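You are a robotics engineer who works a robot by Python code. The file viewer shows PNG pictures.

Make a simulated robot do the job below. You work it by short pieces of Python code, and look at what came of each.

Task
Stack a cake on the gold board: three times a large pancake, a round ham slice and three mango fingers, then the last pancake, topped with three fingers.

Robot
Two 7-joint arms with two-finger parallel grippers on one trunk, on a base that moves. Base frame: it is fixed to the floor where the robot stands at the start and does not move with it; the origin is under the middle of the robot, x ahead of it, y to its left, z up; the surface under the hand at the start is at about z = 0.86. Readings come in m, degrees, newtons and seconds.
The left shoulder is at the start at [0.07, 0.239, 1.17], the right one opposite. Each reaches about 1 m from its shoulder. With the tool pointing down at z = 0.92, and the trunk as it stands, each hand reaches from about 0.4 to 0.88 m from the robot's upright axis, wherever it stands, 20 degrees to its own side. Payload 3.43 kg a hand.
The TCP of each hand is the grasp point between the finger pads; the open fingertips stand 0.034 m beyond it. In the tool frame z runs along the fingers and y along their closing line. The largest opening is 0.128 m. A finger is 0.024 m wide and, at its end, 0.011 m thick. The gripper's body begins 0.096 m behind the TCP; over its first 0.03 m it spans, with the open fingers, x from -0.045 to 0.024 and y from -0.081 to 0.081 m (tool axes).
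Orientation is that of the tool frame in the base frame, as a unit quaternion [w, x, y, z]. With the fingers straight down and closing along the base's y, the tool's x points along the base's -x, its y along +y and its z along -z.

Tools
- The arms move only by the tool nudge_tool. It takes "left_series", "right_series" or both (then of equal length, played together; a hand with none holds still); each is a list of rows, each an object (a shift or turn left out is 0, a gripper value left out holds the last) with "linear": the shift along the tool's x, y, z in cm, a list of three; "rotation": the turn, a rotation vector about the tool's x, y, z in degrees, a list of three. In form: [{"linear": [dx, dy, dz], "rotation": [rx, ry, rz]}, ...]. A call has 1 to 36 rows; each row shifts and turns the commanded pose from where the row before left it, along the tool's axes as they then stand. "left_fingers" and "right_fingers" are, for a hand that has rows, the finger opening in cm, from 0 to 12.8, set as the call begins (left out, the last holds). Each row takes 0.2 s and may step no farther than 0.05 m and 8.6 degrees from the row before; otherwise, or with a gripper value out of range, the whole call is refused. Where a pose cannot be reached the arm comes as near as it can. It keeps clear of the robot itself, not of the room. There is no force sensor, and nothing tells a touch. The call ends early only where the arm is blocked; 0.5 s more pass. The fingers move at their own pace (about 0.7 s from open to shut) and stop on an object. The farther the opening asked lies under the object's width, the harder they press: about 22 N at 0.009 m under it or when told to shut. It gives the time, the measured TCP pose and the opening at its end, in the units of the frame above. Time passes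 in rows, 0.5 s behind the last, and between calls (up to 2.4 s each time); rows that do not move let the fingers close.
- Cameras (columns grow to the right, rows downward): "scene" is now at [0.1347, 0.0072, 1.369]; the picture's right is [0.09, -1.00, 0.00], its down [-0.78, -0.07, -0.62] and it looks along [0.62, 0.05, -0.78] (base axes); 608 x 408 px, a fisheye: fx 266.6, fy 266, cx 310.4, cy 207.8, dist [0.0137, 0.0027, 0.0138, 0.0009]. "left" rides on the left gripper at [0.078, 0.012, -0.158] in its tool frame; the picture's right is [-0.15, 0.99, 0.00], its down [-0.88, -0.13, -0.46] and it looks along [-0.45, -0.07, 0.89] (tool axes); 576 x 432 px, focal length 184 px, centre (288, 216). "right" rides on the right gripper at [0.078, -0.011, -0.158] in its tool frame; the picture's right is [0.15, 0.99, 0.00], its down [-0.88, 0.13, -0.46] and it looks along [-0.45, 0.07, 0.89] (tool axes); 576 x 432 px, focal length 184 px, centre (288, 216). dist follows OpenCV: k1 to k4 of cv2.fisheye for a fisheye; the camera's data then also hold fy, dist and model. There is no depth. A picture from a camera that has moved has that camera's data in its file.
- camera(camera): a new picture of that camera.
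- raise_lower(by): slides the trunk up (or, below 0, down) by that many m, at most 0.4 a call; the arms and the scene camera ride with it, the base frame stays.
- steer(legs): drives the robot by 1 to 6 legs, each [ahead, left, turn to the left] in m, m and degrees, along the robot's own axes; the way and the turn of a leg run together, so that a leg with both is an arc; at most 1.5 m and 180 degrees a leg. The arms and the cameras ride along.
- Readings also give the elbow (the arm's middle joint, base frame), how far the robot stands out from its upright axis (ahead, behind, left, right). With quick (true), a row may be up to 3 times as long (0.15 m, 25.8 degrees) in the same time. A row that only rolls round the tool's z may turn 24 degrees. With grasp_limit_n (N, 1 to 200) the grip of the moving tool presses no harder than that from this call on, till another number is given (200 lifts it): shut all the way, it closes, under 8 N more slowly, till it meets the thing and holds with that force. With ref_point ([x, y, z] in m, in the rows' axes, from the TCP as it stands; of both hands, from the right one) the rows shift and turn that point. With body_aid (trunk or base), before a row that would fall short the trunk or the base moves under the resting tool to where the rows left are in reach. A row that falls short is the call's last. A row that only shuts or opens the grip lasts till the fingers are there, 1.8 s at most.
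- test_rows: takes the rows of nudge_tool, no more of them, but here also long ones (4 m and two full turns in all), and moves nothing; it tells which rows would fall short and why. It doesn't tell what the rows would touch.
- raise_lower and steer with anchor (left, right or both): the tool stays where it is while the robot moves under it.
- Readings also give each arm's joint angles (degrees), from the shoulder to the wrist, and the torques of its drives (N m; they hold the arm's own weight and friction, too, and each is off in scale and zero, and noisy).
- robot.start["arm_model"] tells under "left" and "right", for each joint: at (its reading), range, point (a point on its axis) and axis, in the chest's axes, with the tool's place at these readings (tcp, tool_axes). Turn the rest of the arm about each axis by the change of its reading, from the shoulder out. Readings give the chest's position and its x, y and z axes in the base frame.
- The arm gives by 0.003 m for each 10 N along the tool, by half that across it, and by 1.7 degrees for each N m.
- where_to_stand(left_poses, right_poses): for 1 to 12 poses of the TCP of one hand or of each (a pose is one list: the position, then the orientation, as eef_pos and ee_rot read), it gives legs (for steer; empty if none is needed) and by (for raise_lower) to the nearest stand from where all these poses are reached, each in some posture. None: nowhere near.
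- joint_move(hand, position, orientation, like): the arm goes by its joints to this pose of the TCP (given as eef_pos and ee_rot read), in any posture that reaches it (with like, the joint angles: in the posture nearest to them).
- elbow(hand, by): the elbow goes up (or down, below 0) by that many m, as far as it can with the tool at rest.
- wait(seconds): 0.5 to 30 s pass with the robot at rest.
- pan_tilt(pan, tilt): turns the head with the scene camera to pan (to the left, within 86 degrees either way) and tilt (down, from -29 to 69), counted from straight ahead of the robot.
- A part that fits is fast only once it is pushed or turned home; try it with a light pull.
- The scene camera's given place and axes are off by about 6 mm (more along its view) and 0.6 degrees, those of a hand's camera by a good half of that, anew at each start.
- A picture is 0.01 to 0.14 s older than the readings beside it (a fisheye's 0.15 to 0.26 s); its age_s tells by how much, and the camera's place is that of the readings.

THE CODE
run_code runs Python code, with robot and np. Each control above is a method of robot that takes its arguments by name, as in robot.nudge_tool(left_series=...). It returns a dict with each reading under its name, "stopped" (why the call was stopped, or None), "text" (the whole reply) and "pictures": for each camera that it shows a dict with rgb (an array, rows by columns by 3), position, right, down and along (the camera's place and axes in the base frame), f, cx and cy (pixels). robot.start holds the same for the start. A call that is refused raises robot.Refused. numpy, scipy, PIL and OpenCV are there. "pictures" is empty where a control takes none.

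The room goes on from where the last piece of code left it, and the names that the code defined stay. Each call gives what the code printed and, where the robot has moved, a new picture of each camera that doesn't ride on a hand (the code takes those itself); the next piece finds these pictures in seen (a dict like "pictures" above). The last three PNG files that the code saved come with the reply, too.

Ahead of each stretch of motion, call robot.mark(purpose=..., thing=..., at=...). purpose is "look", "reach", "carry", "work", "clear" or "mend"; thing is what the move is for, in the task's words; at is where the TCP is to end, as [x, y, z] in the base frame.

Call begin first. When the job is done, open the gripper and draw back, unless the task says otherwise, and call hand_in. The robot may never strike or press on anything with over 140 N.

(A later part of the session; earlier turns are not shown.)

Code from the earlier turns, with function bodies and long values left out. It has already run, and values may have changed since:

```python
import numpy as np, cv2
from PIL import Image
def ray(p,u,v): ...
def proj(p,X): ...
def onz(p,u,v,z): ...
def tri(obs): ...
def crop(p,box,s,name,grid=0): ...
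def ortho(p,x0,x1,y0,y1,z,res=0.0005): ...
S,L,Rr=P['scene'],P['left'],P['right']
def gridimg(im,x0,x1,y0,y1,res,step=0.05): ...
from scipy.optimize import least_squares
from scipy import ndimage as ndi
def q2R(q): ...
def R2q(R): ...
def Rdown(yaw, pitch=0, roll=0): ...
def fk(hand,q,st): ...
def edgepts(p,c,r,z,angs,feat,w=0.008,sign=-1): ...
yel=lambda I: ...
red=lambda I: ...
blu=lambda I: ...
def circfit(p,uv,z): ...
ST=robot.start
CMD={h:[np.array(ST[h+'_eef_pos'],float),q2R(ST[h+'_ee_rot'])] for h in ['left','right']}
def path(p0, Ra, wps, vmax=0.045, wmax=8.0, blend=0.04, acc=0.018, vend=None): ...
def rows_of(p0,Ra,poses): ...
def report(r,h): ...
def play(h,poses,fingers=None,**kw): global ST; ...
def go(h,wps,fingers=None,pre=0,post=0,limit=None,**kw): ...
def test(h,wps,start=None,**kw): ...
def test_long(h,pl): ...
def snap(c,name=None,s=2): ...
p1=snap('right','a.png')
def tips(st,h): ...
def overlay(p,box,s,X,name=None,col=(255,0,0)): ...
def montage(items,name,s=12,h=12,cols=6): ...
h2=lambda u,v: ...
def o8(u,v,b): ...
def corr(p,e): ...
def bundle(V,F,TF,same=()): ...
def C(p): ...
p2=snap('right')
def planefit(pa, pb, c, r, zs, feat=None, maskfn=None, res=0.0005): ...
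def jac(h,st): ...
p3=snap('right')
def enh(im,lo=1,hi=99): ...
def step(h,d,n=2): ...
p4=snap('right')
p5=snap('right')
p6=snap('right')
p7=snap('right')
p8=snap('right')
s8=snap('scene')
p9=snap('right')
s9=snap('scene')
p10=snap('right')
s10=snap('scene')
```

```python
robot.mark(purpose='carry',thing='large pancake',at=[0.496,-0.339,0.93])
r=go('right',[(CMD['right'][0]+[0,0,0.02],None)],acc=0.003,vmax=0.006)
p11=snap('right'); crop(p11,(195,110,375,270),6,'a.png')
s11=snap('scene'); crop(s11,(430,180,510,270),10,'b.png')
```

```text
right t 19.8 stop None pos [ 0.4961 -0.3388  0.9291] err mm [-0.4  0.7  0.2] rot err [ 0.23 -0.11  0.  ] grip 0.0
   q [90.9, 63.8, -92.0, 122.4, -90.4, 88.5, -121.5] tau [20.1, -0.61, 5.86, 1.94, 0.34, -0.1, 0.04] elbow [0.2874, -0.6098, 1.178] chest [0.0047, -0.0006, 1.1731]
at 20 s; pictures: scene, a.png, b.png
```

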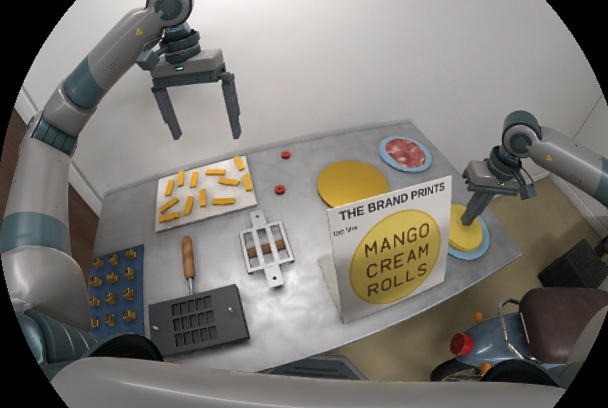

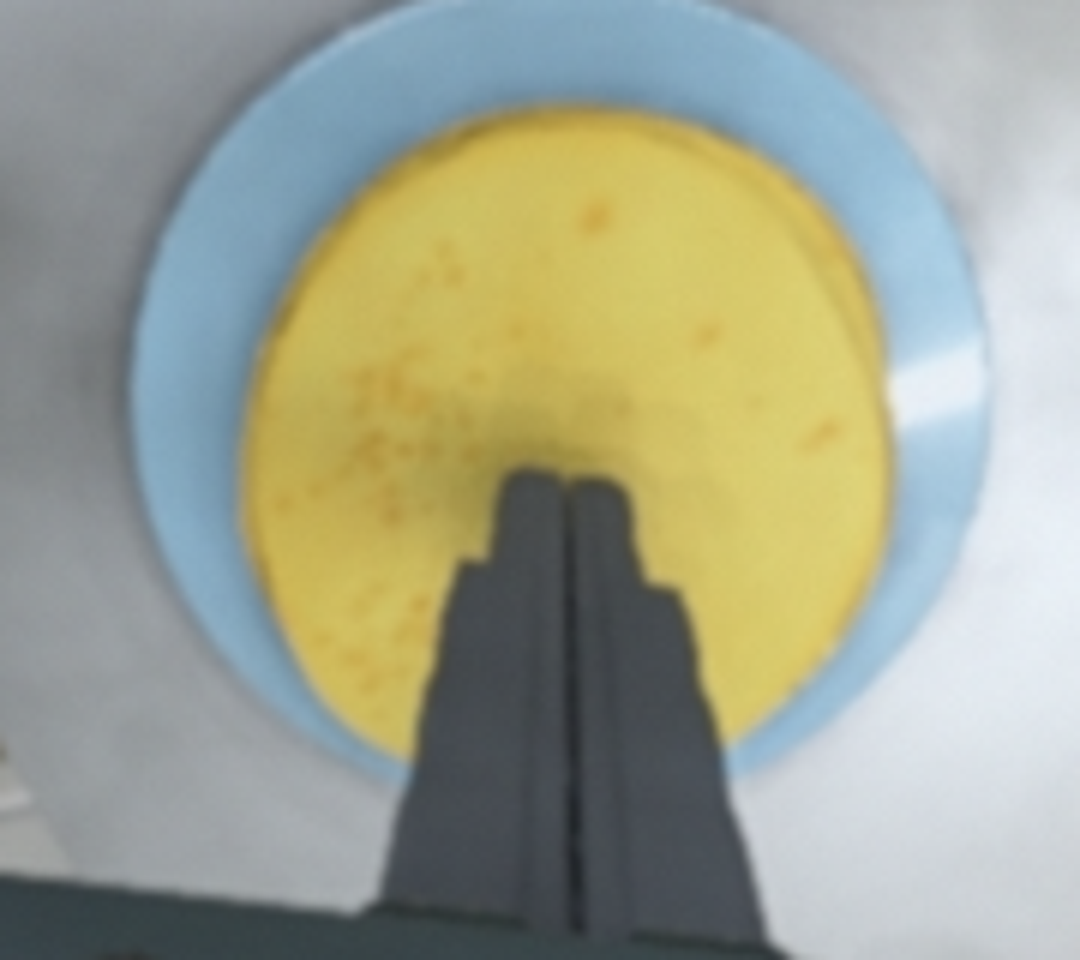

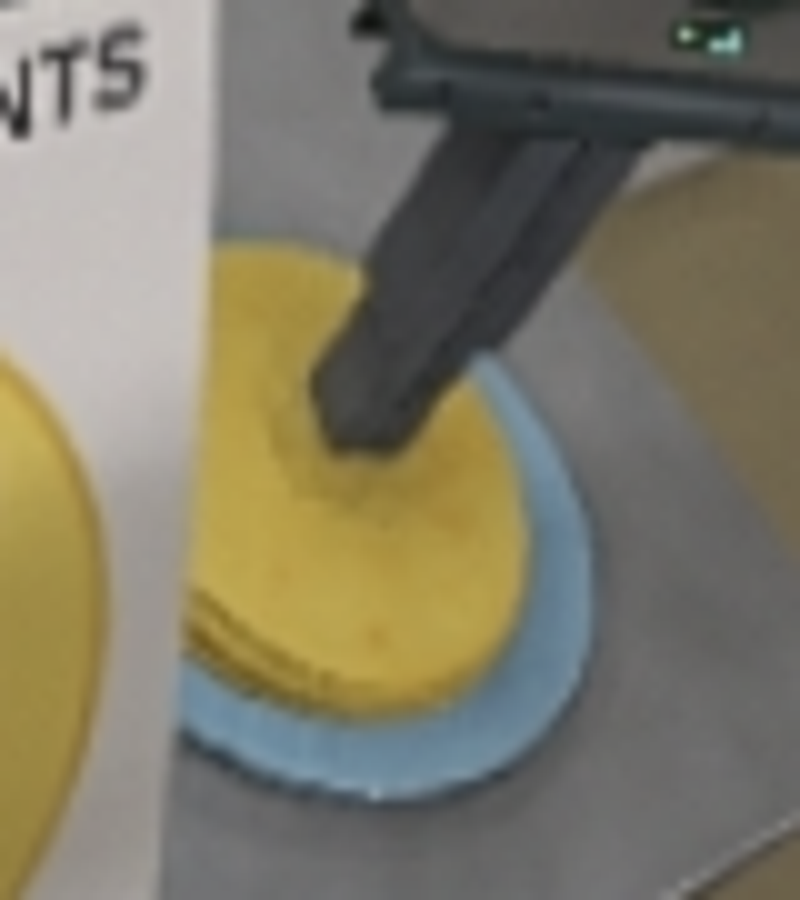

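```python
gry=lambda I:I[...,2]-I[...,0]
pang=list(range(95,150,3))+list(range(-150,-85,3))
def plate(p,z=0.866,angs=pang):
    c=C(p); uv=edgepts(c,(0.491,-0.3375),0.084,z,angs,gry,w=0.006); return circfit(c,uv,z)
for n,p in [('R',Rr),('p1',p1),('p2',p2),('p3',p3),('p4',p4),('p5',p5),('p6',p6),('p7',p7),('p8',p8),('p9',p9),('p10',p10),('p11',p11)]:
    k,sd=plate(p); zc=C(p)['position'][2]
    print(n,p['st']['right_eef_pos'][2],k*1000,round(sd*1000,2),'implied tcp z',round(p['st']['right_eef_pos'][2]+(zc-0.866)*(0.0837/k[2]-1),4))
for z in (0.86,0.865,0.87): print(z,[np.round(plate(p,z)[0]*1000,2) for p in (Rr,p1,p2,p11)])
ims=[gridimg(ortho(C(c),0.40,0.59,-0.435,-0.245,0.877,0.00028),0.40,0.59,-0.435,-0.245,0.00028,0.05) for c in (p2,p11)]
Image.fromarray(np.hstack(ims)).save('a.png')
def avg(c,n=8):
    ps=[robot.camera(camera=c)['pictures'][c] for _ in range(n)]
    p=dict(ps[-1]);p['rgb']=np.mean([q['rgb'] for q in ps],0).round().astype(np.uint8);p['cam']=c;p['st']={k:v for k,v in ST.items() if k not in('pictures','text')}
    return p
sa=avg('scene'); crop(sa,(440,225,495,265),24,'b.png')
pa=avg('right'); g=pa['rgb'].astype(float)[...,1]; g=np.clip((g-ndi.gaussian_filter(g,4))*10+128,0,255).astype(np.uint8)
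crop({'rgb':g},(215,110,365,250),8,'c.png')
```

```text
R 1.1616 [ 492.9842 -339.2399   87.1476] 0.31 implied tcp z 1.1438
p1 0.9745 [ 493.4481 -338.7253   87.7266] 0.38 implied tcp z 0.9623
p2 0.9223 [ 494.2784 -338.7359   87.6891] 0.38 implied tcp z 0.9127
p3 0.9125 [ 494.2801 -337.9754   87.4023] 0.3 implied tcp z 0.904
p4 0.9122 [ 494.6297 -337.9199   87.686 ] 0.36 implied tcp z 0.9031
p5 0.9108 [ 493.5131 -338.2261   87.9486] 0.3 implied tcp z 0.9011
p6 0.911 [ 493.6549 -338.2144   88.0345] 0.35 implied tcp z 0.9011
p7 0.911 [ 493.6504 -338.1668   88.1215] 0.34 implied tcp z 0.9009
p8 0.9135 [ 493.3406 -338.9317   87.9083] 0.29 implied tcp z 0.9038
p9 0.9102 [ 493.9855 -339.3706   87.7485] 0.38 implied tcp z 0.9009
p10 0.9099 [ 493.8121 -339.3931   87.6727] 0.39 implied tcp z 0.9008
p11 0.9291 [ 493.4238 -338.3137   87.2548] 0.36 implied tcp z 0.9202
0.86 [array([ 491.63, -340.52,   86.52]), array([ 494.  , -338.45,   88.85]), array([ 495.43, -338.15,   89.5 ]), array([ 495.04, -337.85,   89.41])]
0.865 [array([ 492.86, -339.51,   87.14]), array([ 493.68, -338.68,   88.01]), array([ 494.58, -338.66,   88.07]), array([ 493.71, -338.28,   87.64])]
0.87 [array([ 492.39, -337.89,   86.42]), array([ 492.24, -338.88,   86.34]), array([ 492.79, -339.  ,   85.91]), array([ 492.09, -338.47,   85.67])]
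at 20 s; pictures: a.png, b.png, c.png
```

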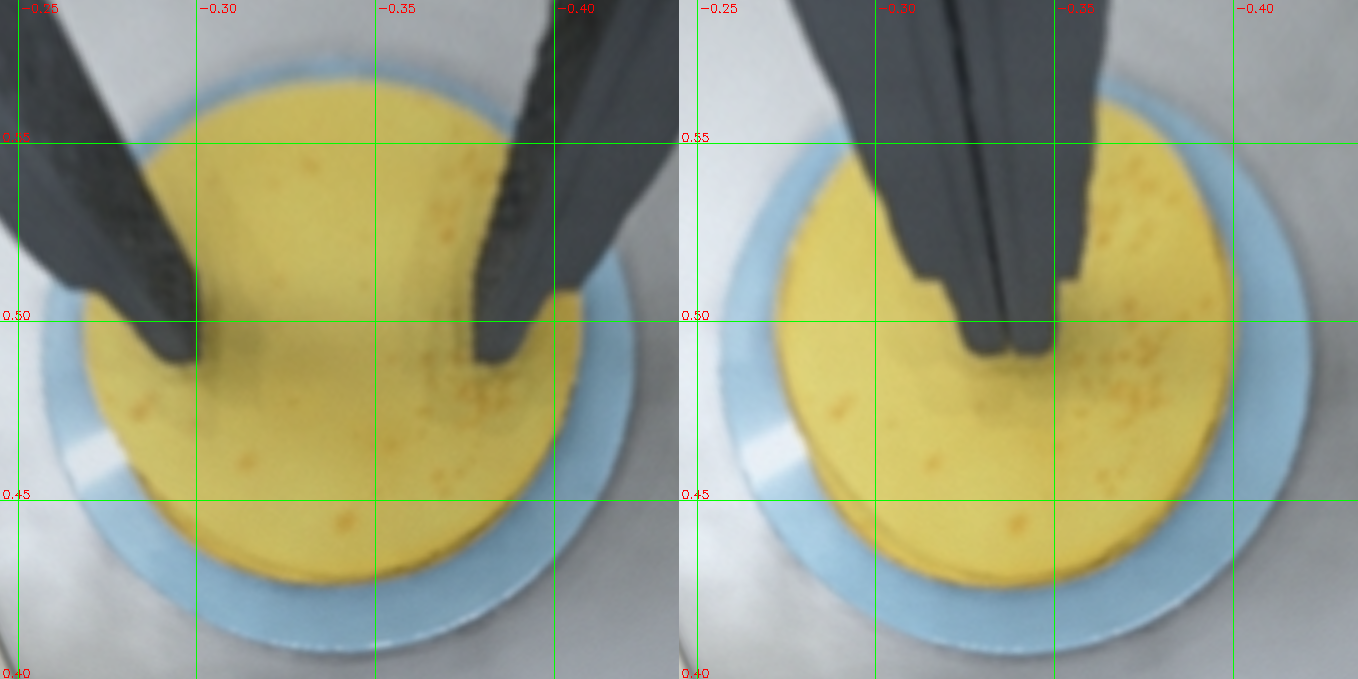

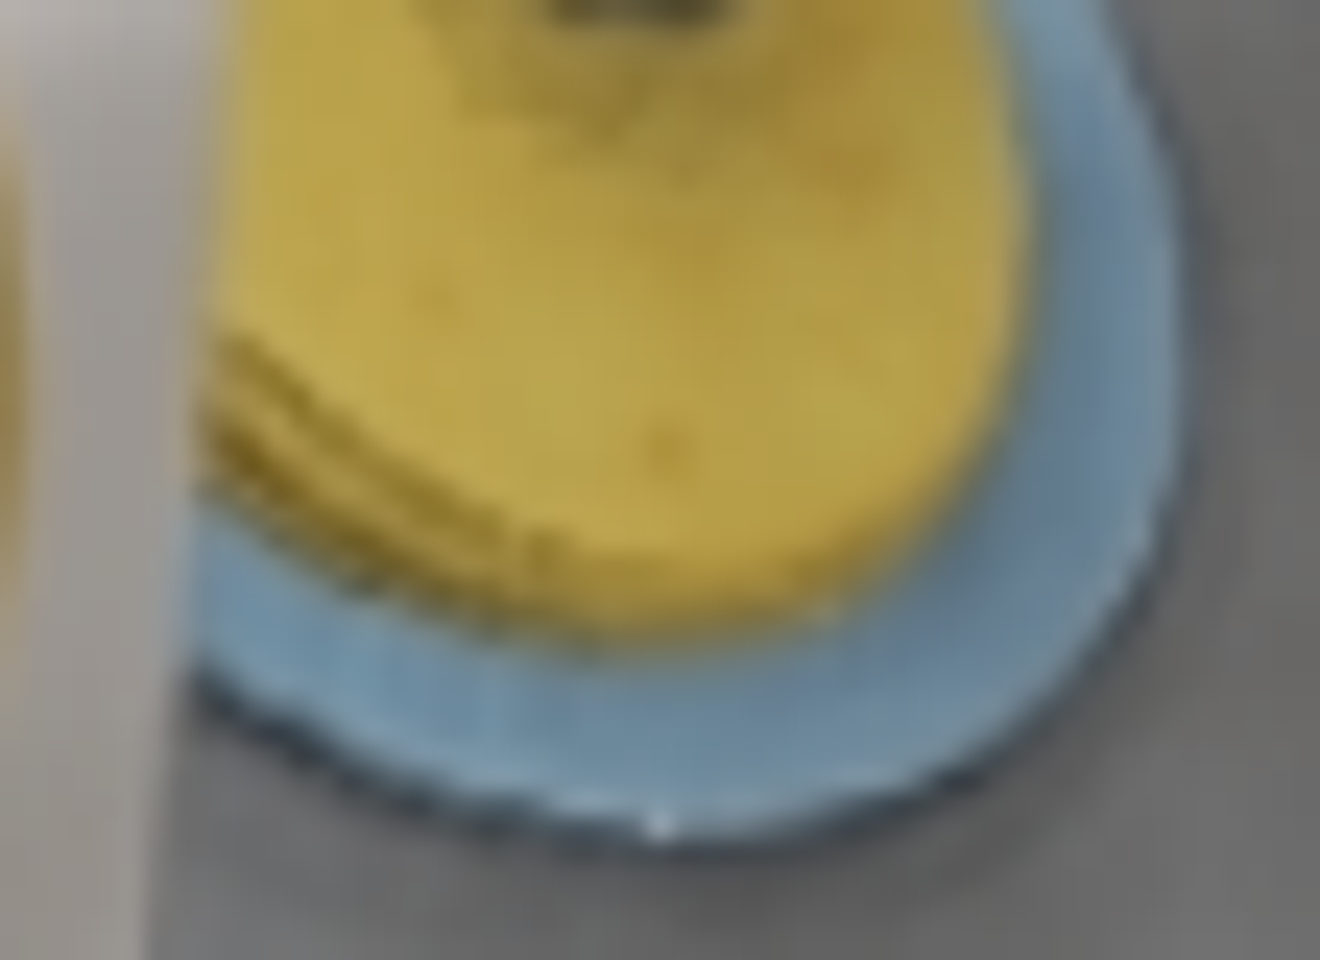

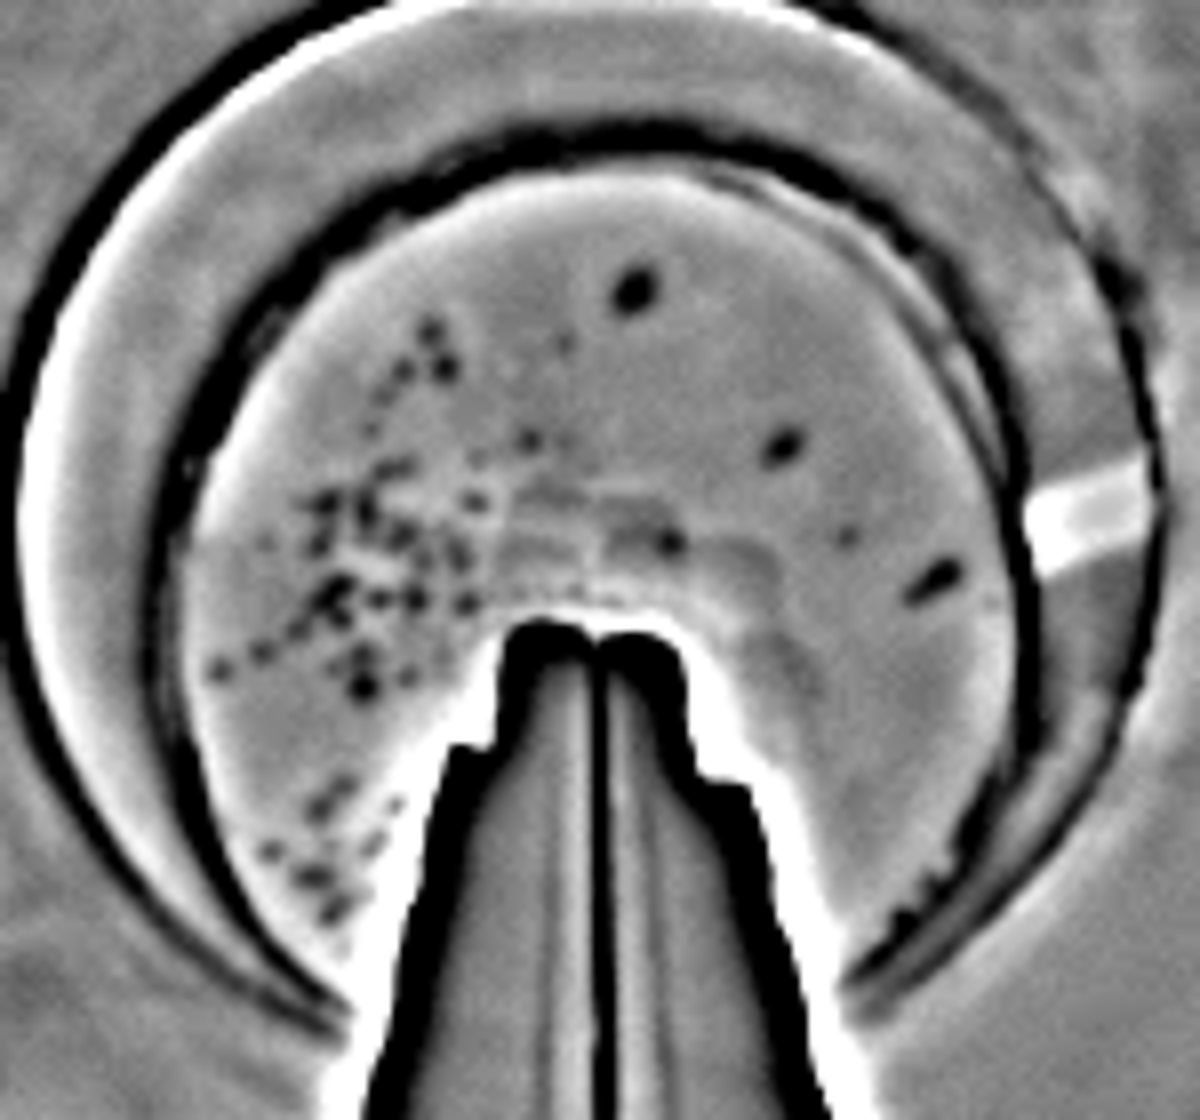

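```python
def ringreg(pa,pb,c,r,z,angs,w=0.004):
    # shift of camera b (dx,dy,dz) that best matches a ring seen in a
    rs=np.linspace(r-w,r+w,17);A=np.radians(np.array(angs))
    Xp=np.array([[c[0]+q*np.cos(a),c[1]+q*np.sin(a),z] for a in A for q in rs])
    def samp(p,d):
        uv=proj(p,Xp-d);I=p['rgb'].astype(float)
        f=np.stack([ndi.map_coordinates(ndi.gaussian_filter(I[...,k],0.6),[uv[:,1],uv[:,0]],order=1,mode='nearest') for k in range(3)],-1)
        f=np.log(f+5).reshape(len(A),len(rs),3);return (f-f.mean(1,keepdims=True)).ravel()
    ca,cb=C(pa),C(pb);fa=samp(ca,np.zeros(3))
    s=least_squares(lambda d:samp(cb,d/1000)-fa,np.zeros(3),diff_step=None,jac='3-point',loss='soft_l1',f_scale=0.03)
    return s.x
pang=list(range(88,150,2))+list(range(-160,-88,2))
for n,p in [('p2',p2),('p3',p3),('p4',p4),('p5',p5),('p6',p6),('p7',p7),('p8',p8),('p9',p9),('p10',p10),('p11',p11)]:
    d=ringreg(p3,p,(0.494,-0.3385),0.0875,0.865,pang)
    print(n,p['st']['right_eef_pos'],d,np.array(p['st']['right_eef_pos'])+d/1000,p['st']['right_joint torques'][0:3:2])
Image.fromarray(gridimg(ortho(C(pa),0.44,0.55,-0.435,-0.33,0.877,0.0001),0.44,0.55,-0.435,-0.33,0.0001,0.01)).save('a.png')
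```

```text
p2 [0.4945, -0.3395, 0.9223] [ 0.2735  0.8086 -0.6726] [ 0.4948 -0.3387  0.9216] [19.65, 5.56]
p3 [0.4957, -0.3385, 0.9125] [0. 0. 0.] [ 0.4957 -0.3385  0.9125] [19.03, 5.81]
p4 [0.4956, -0.3385, 0.9122] [-0.0078 -0.0756 -0.3015] [ 0.4956 -0.3386  0.9119] [17.45, 3.96]
p5 [0.4953, -0.3394, 0.9108] [ 1.2717  0.1936 -1.7473] [ 0.4966 -0.3392  0.9091] [17.43, 4.62]
p6 [0.4954, -0.3396, 0.911] [ 1.2513  0.2676 -1.6627] [ 0.4967 -0.3393  0.9093] [19.06, 4.98]
p7 [0.4953, -0.3397, 0.911] [ 1.3303  0.2    -1.6292] [ 0.4966 -0.3395  0.9094] [18.86, 5.57]
p8 [0.4959, -0.339, 0.9135] [ 1.182   0.9584 -1.9698] [ 0.4971 -0.338   0.9115] [20.4, 6.14]
p9 [0.4966, -0.3391, 0.9102] [ 0.4567  1.4761 -1.7791] [ 0.4971 -0.3376  0.9084] [18.62, 5.22]
p10 [0.4968, -0.3388, 0.9099] [ 0.4722  1.5415 -1.8286] [ 0.4973 -0.3373  0.9081] [17.55, 4.08]
p11 [0.4961, -0.3388, 0.9291] [ 0.773   0.1987 -0.1699] [ 0.4969 -0.3386  0.9289] [20.1, 5.86]
at 20 s; pictures: a.png
```

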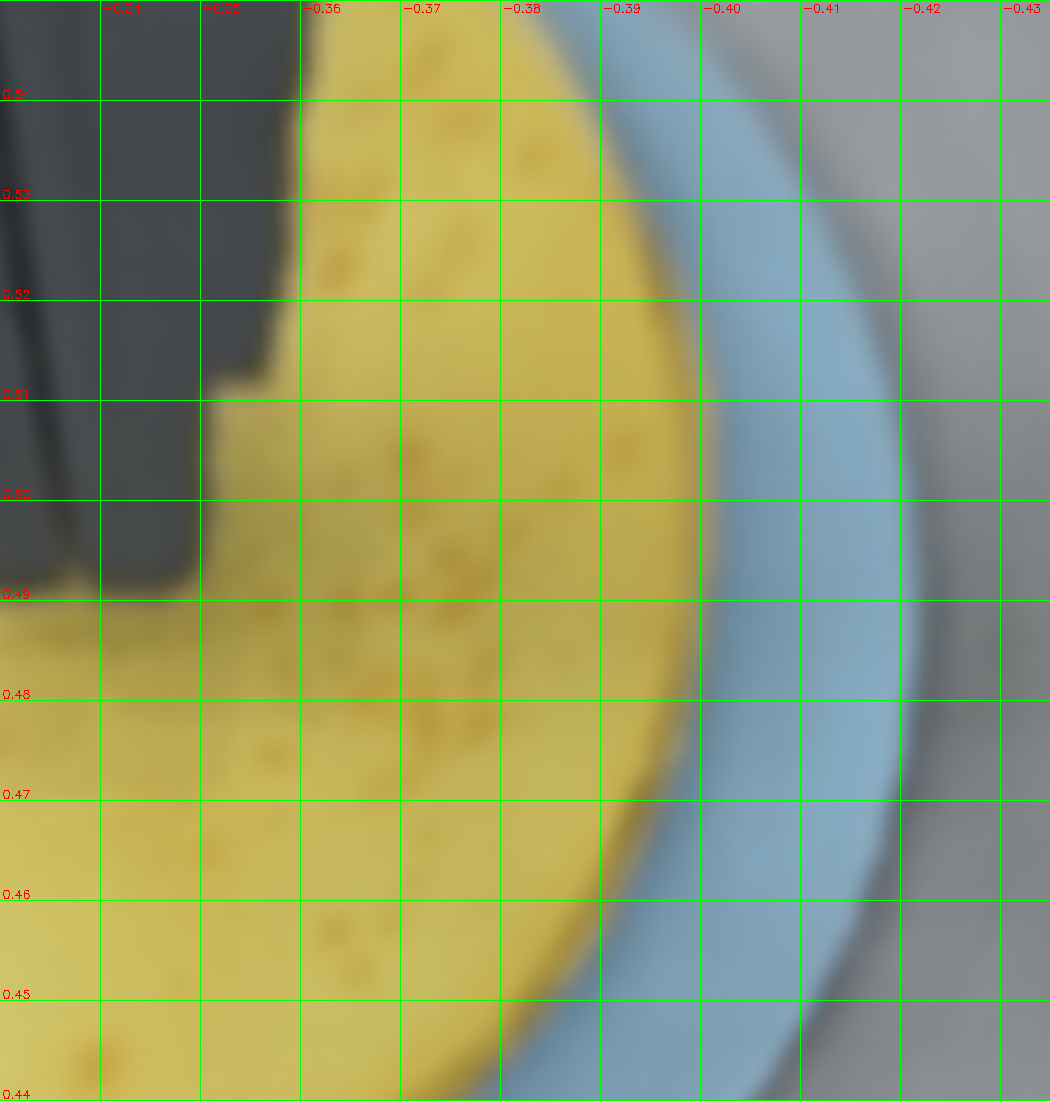

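```python
def tipp(p,R): return np.array(p,float)-R.apply([0,0,0.034])
def tipnow(h): return np.array(ST[h+'_eef_pos'])+q2R(ST[h+'_ee_rot']).apply([0,0,0.034])
def tipcmd(h): return CMD[h][0]+CMD[h][1].apply([0,0,0.034])
Rg=Rdown(0,0,2.5)
tgt=tipp((0.499,-0.386,0.8755),Rg)
robot.mark(purpose='reach',thing='large pancake',at=[float(x) for x in tgt])
r=go('right',[(tgt+[0,0,0.016],Rg,0.012),(tgt,Rg)],fingers=3.6,vend=0.002,vmax=0.02,acc=0.01)
print(tipnow('right'))
p12=avg('right',4); crop(p12,(215,130,385,260),7,'a.png')
Image.fromarray(gridimg(ortho(C(p12),0.44,0.55,-0.435,-0.33,0.877,0.0001),0.44,0.55,-0.435,-0.33,0.0001,0.01)).save('b.png')
```

```text
right t 21.4 stop None pos [ 0.498  -0.3866  0.9102] err mm [-1.   0.9  0.7] rot err [-0.09 -0.11 -0.23] grip 0.0361
   q [88.1, 69.7, -91.6, 118.8, -90.7, 85.3, -130.7] tau [17.33, -0.66, 6.17, 2.43, 0.11, -0.2, 0.07] elbow [0.2496, -0.63, 1.163] chest [0.0045, -0.0008, 1.1732]
[ 0.4981 -0.3852  0.8762]
at 21 s; pictures: scene, a.png, b.png
```

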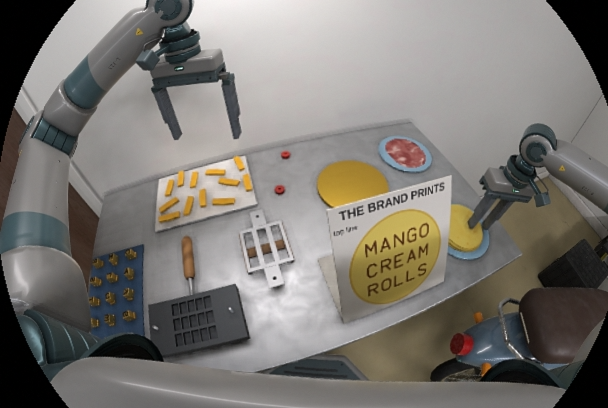

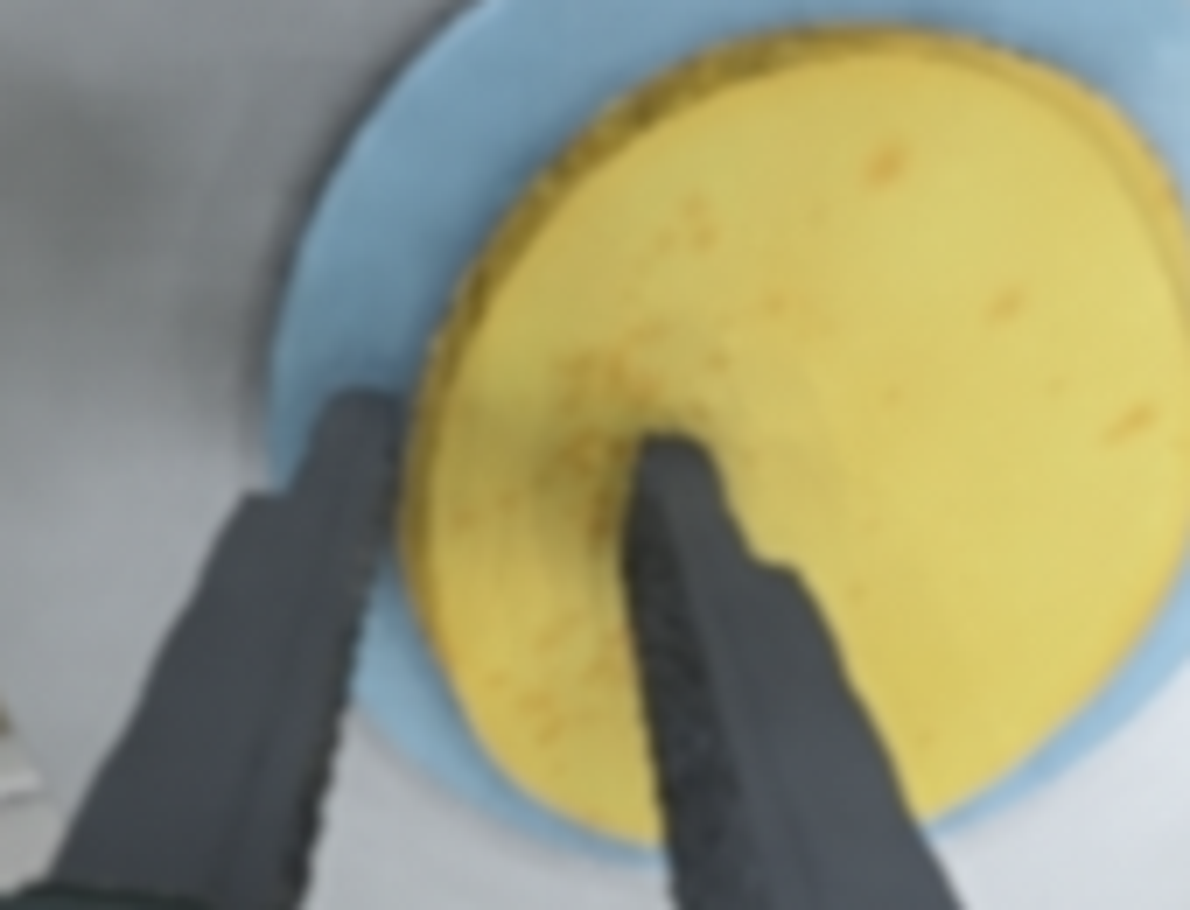

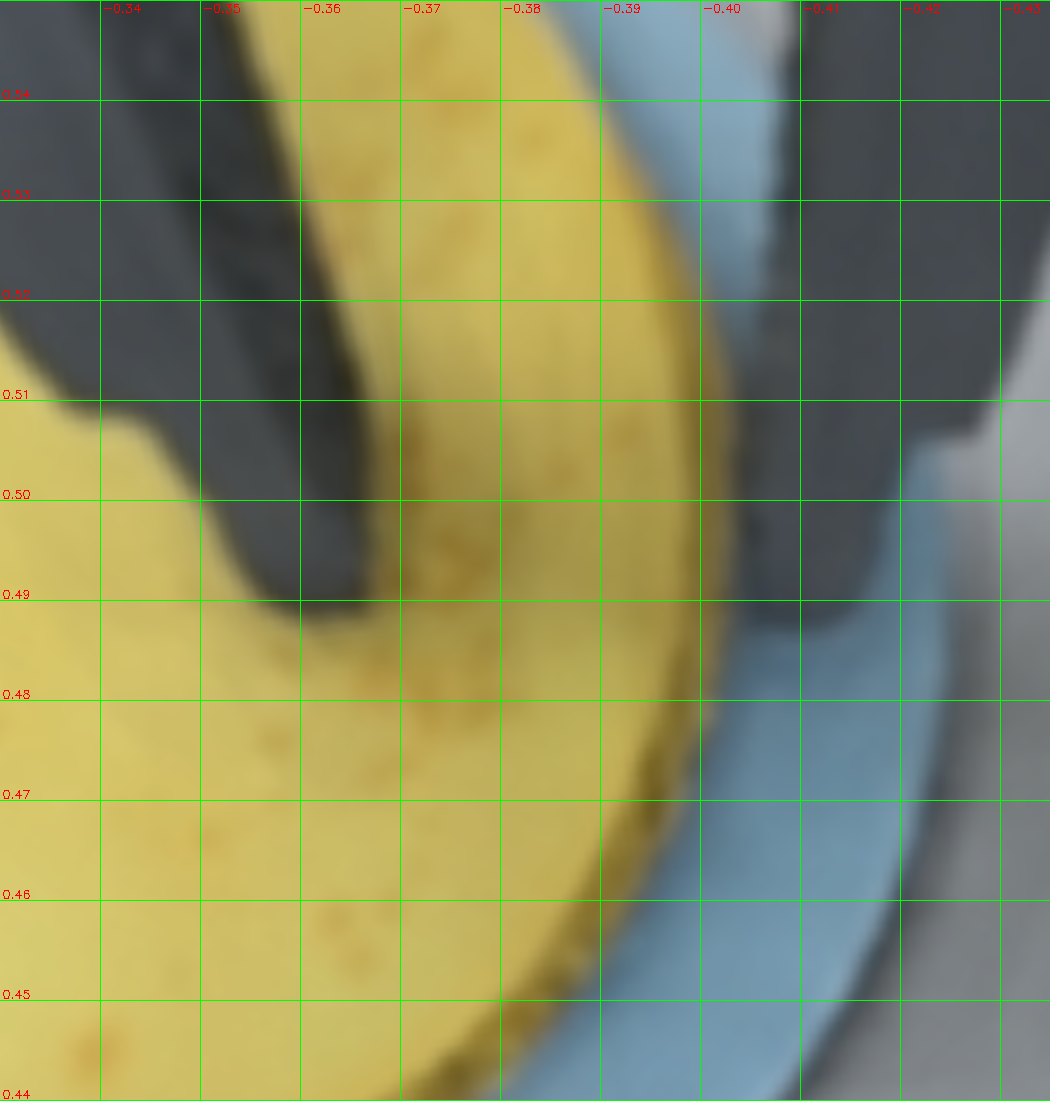

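```python
step_=lambda h,d,f,R=None,n=1,**k: play(h,[(CMD[h][0]+np.array(d)*(i+1)/n,R or CMD[h][1]) for i in range(n)],f,**k)
r=step_('right',[0,0.006,-0.0003],2.4)
print(tipnow('right'))
p13=avg('right',4); crop(p13,(215,130,385,260),7,'a.png')
Image.fromarray(gridimg(ortho(C(p13),0.44,0.55,-0.435,-0.33,0.877,0.0001),0.44,0.55,-0.435,-0.33,0.0001,0.01)).save('b.png')
```

```text
right t 22.4 stop None pos [ 0.4985 -0.3804  0.9108] err mm [-0.5  1.1  1.6] rot err [ 0.25  0.12 -0.11] grip 0.0237
   q [87.9, 69.0, -91.4, 118.9, -90.7, 85.3, -130.0] tau [16.43, -0.02, 5.32, 2.59, 0.37, -0.04, 0.1] elbow [0.2543, -0.6293, 1.1645] chest [0.0043, -0.0006, 1.1732]
[ 0.4984 -0.3788  0.8768]
at 22 s; pictures: scene, a.png, b.png
```

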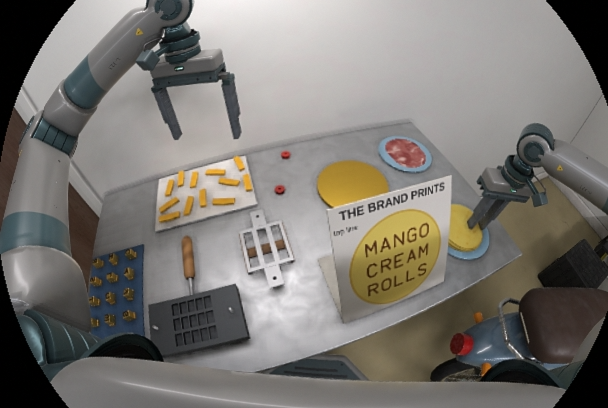

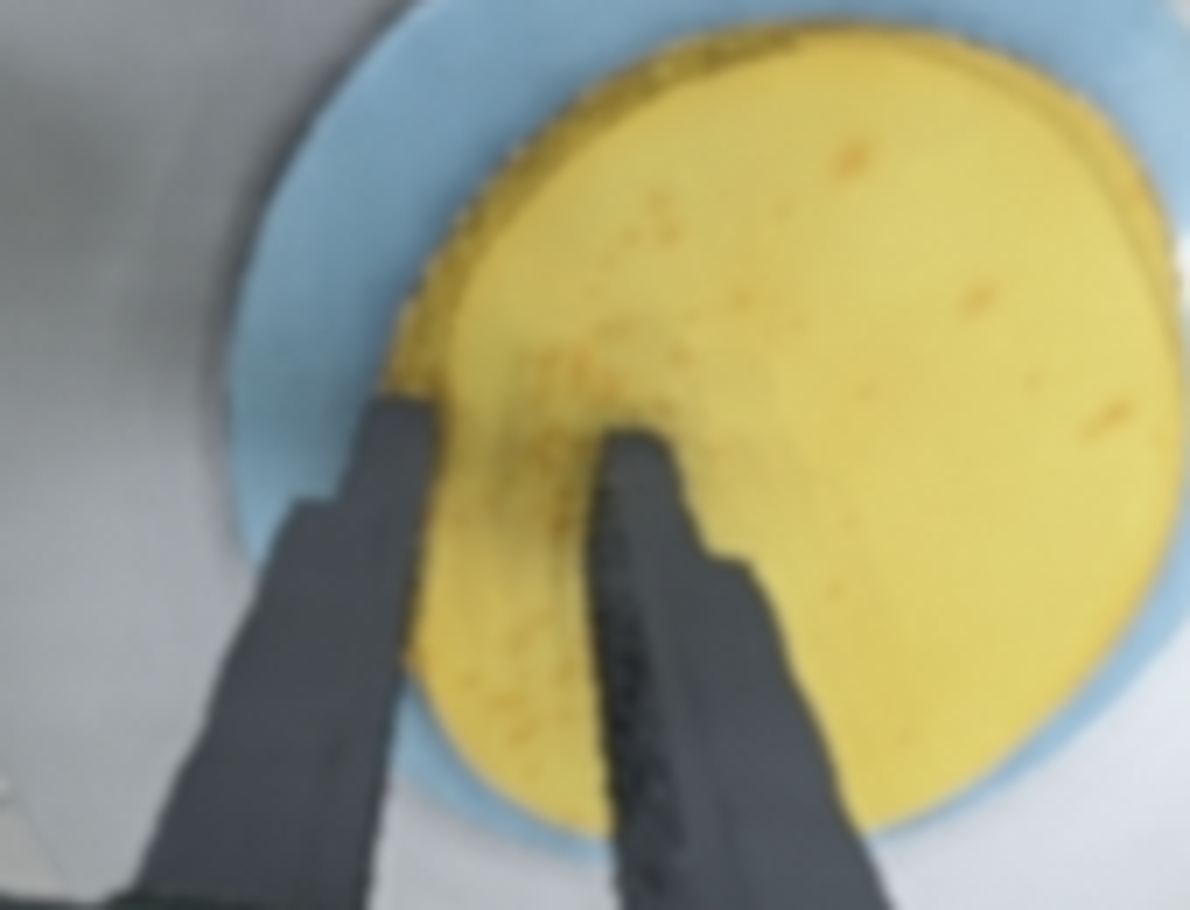

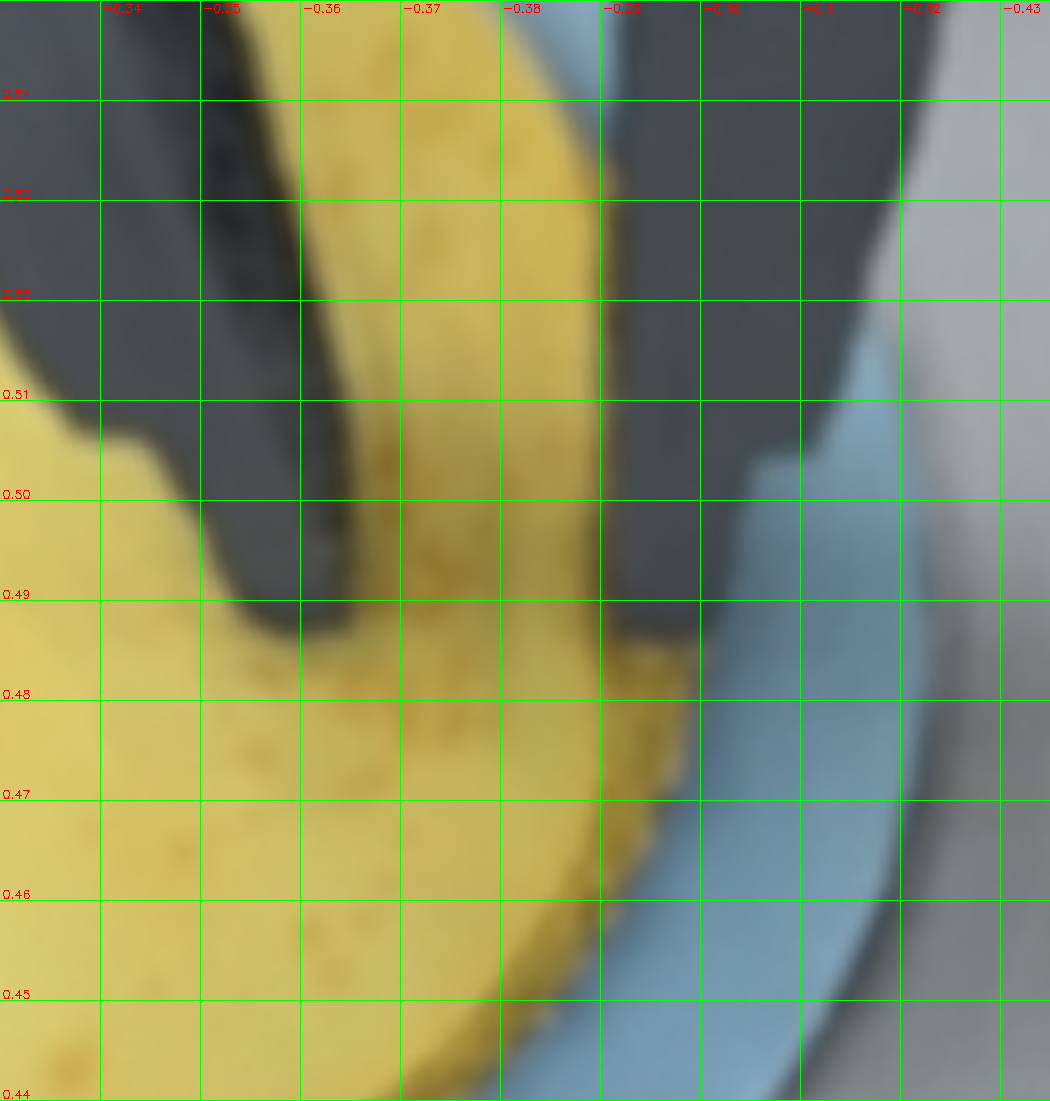

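```python
Rg2=Rdown(0,0,4.0)
t=tipcmd('right')+[0,0.005,0]
r=play('right',[(tipp(t,Rg2),Rg2)],1.4)
print(tipnow('right'))
p14=avg('right',4); crop(p14,(215,130,385,260),7,'a.png')
Image.fromarray(gridimg(ortho(C(p14),0.44,0.55,-0.435,-0.33,0.877,0.0001),0.44,0.55,-0.435,-0.33,0.0001,0.01)).save('b.png')
s14=avg('scene',4); crop(s14,(440,190,510,265),12,'c.png')
```

```text
right t 23.3 stop None pos [ 0.499  -0.377   0.9105] err mm [0.  0.4 1.4] rot err [ 0.13 -0.23 -0.12] grip 0.0128
   q [87.6, 69.3, -91.1, 119.0, -90.0, 84.1, -130.4] tau [17.48, -0.18, 4.91, 1.9, 0.15, -0.15, 0.04] elbow [0.2521, -0.6297, 1.1628] chest [0.0043, -0.0006, 1.1732]
[ 0.4991 -0.3746  0.8766]
at 23 s; pictures: scene, a.png, b.png, c.png
```

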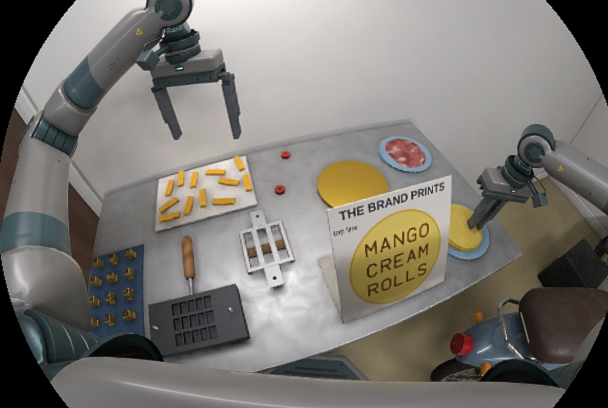

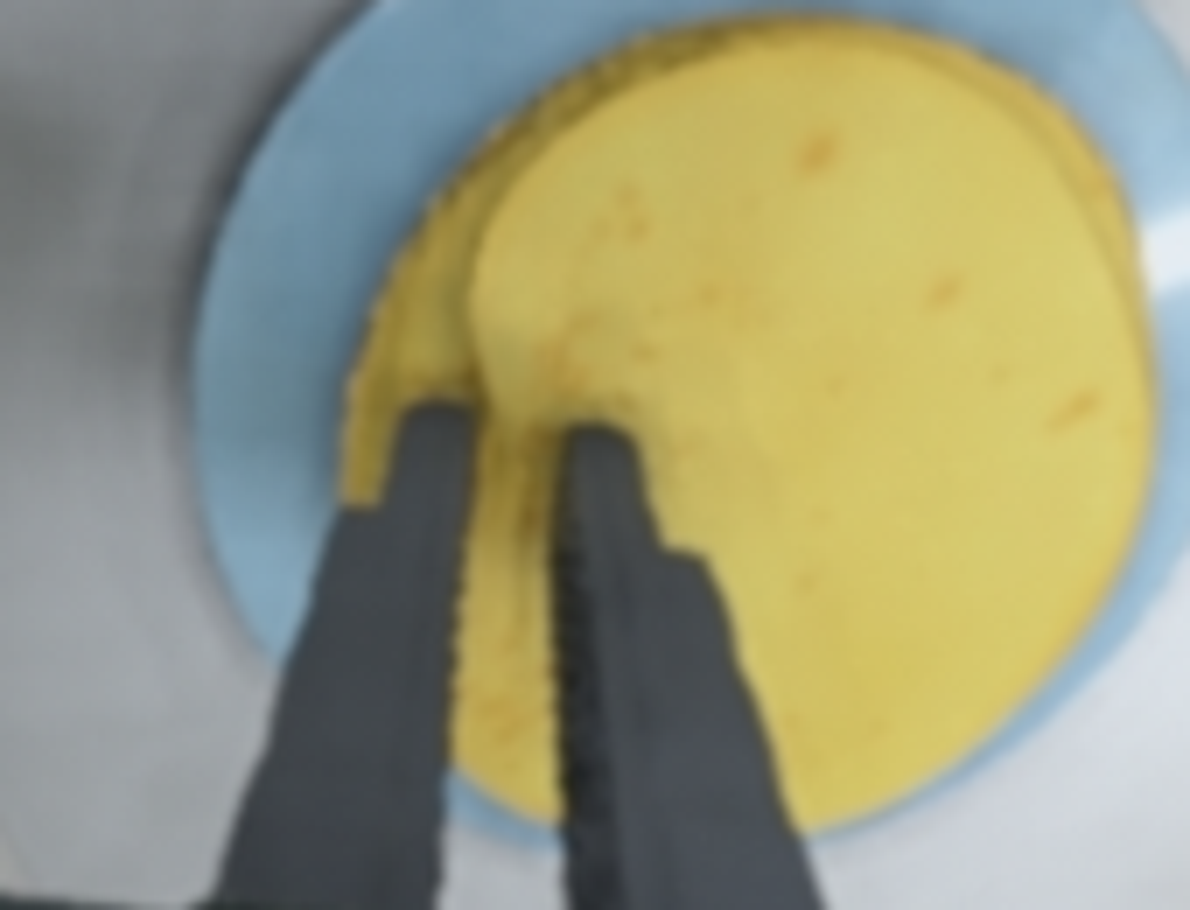

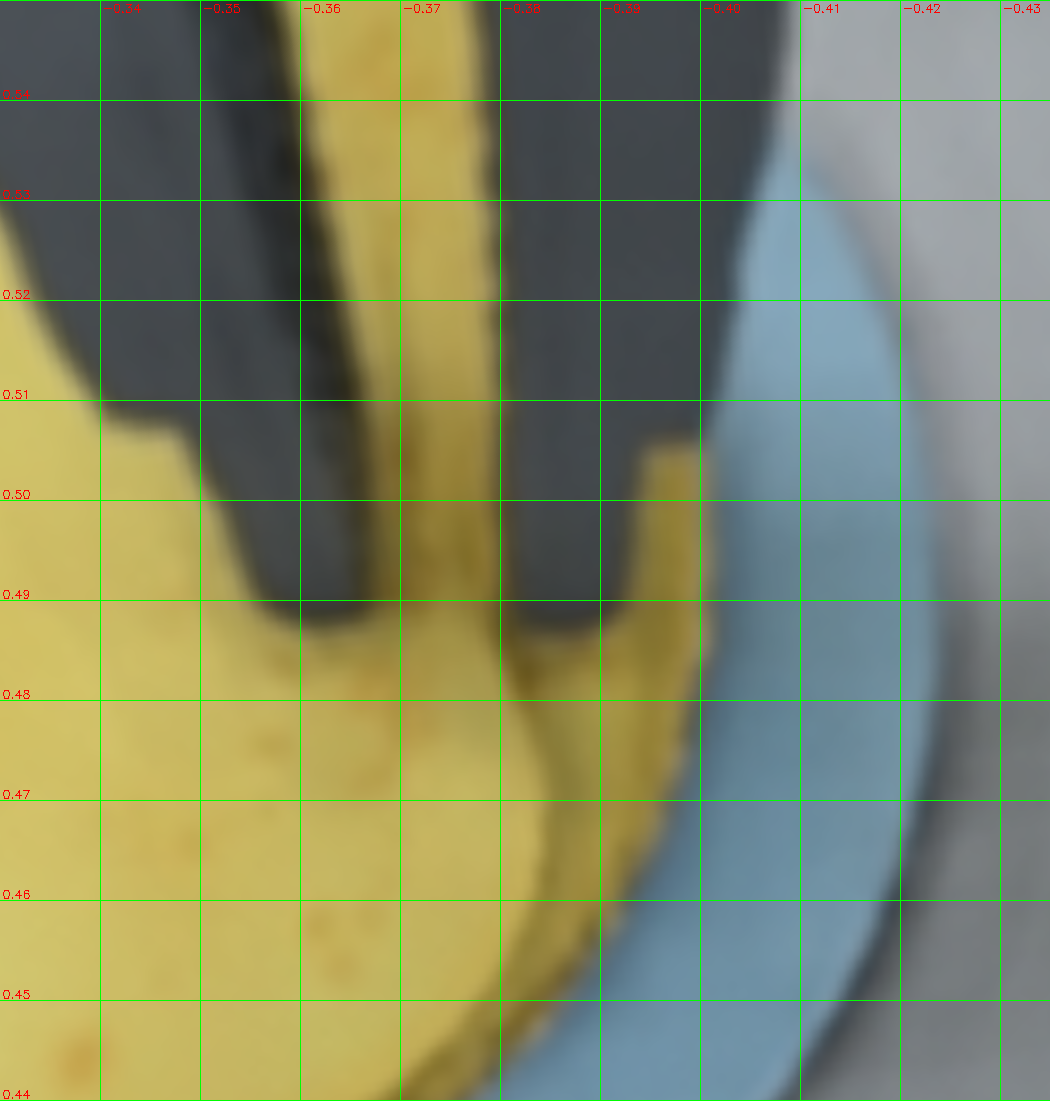

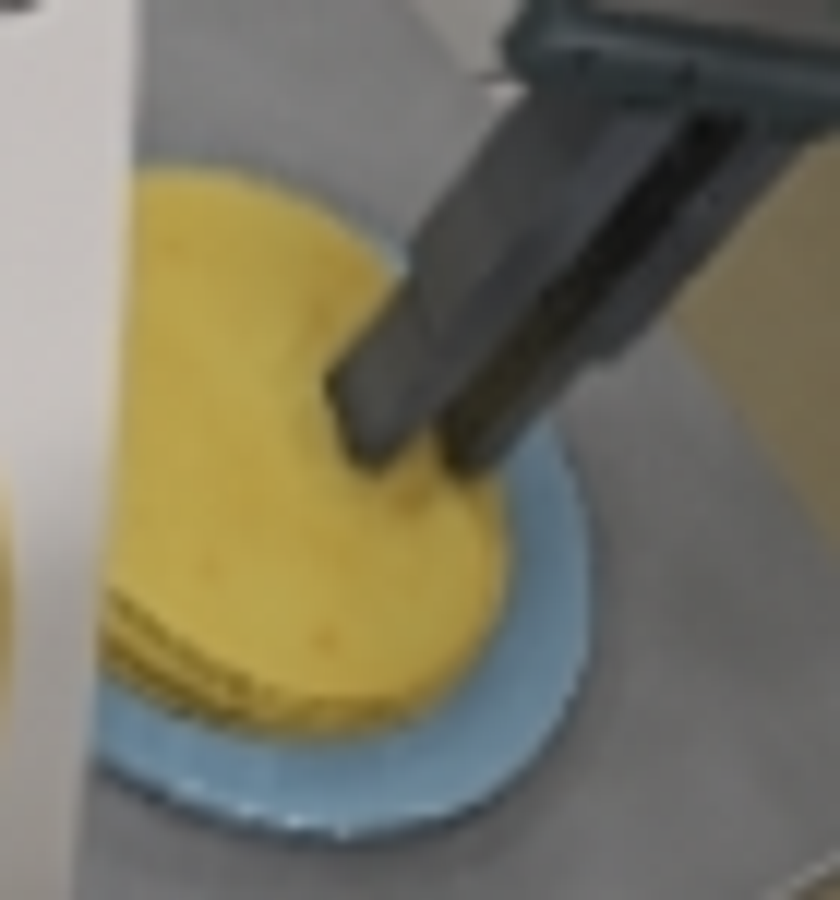

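```python
t=tipcmd('right')+[0,0.005,0]
r=play('right',[(tipp(t,Rg2),Rg2)]*3,0.0)
print(tipnow('right'))
p15=avg('right',4); crop(p15,(215,130,385,260),7,'a.png')
s15=avg('scene',4); crop(s15,(440,190,510,265),12,'c.png')
```

```text
right t 24.0 stop None pos [ 0.4996 -0.3724  0.9108] err mm [ 0.6 -0.   1.7] rot err [ 0.13 -0.23 -0.12] grip 0.0061
   q [87.5, 68.9, -91.0, 119.4, -90.2, 84.2, -129.5] tau [16.45, -0.3, 5.67, 2.73, 0.46, -0.3, 0.1] elbow [0.2551, -0.6277, 1.1641] chest [0.0044, -0.0006, 1.1732]
[ 0.4997 -0.37    0.8769]
at 24 s; pictures: scene, a.png, c.png
```

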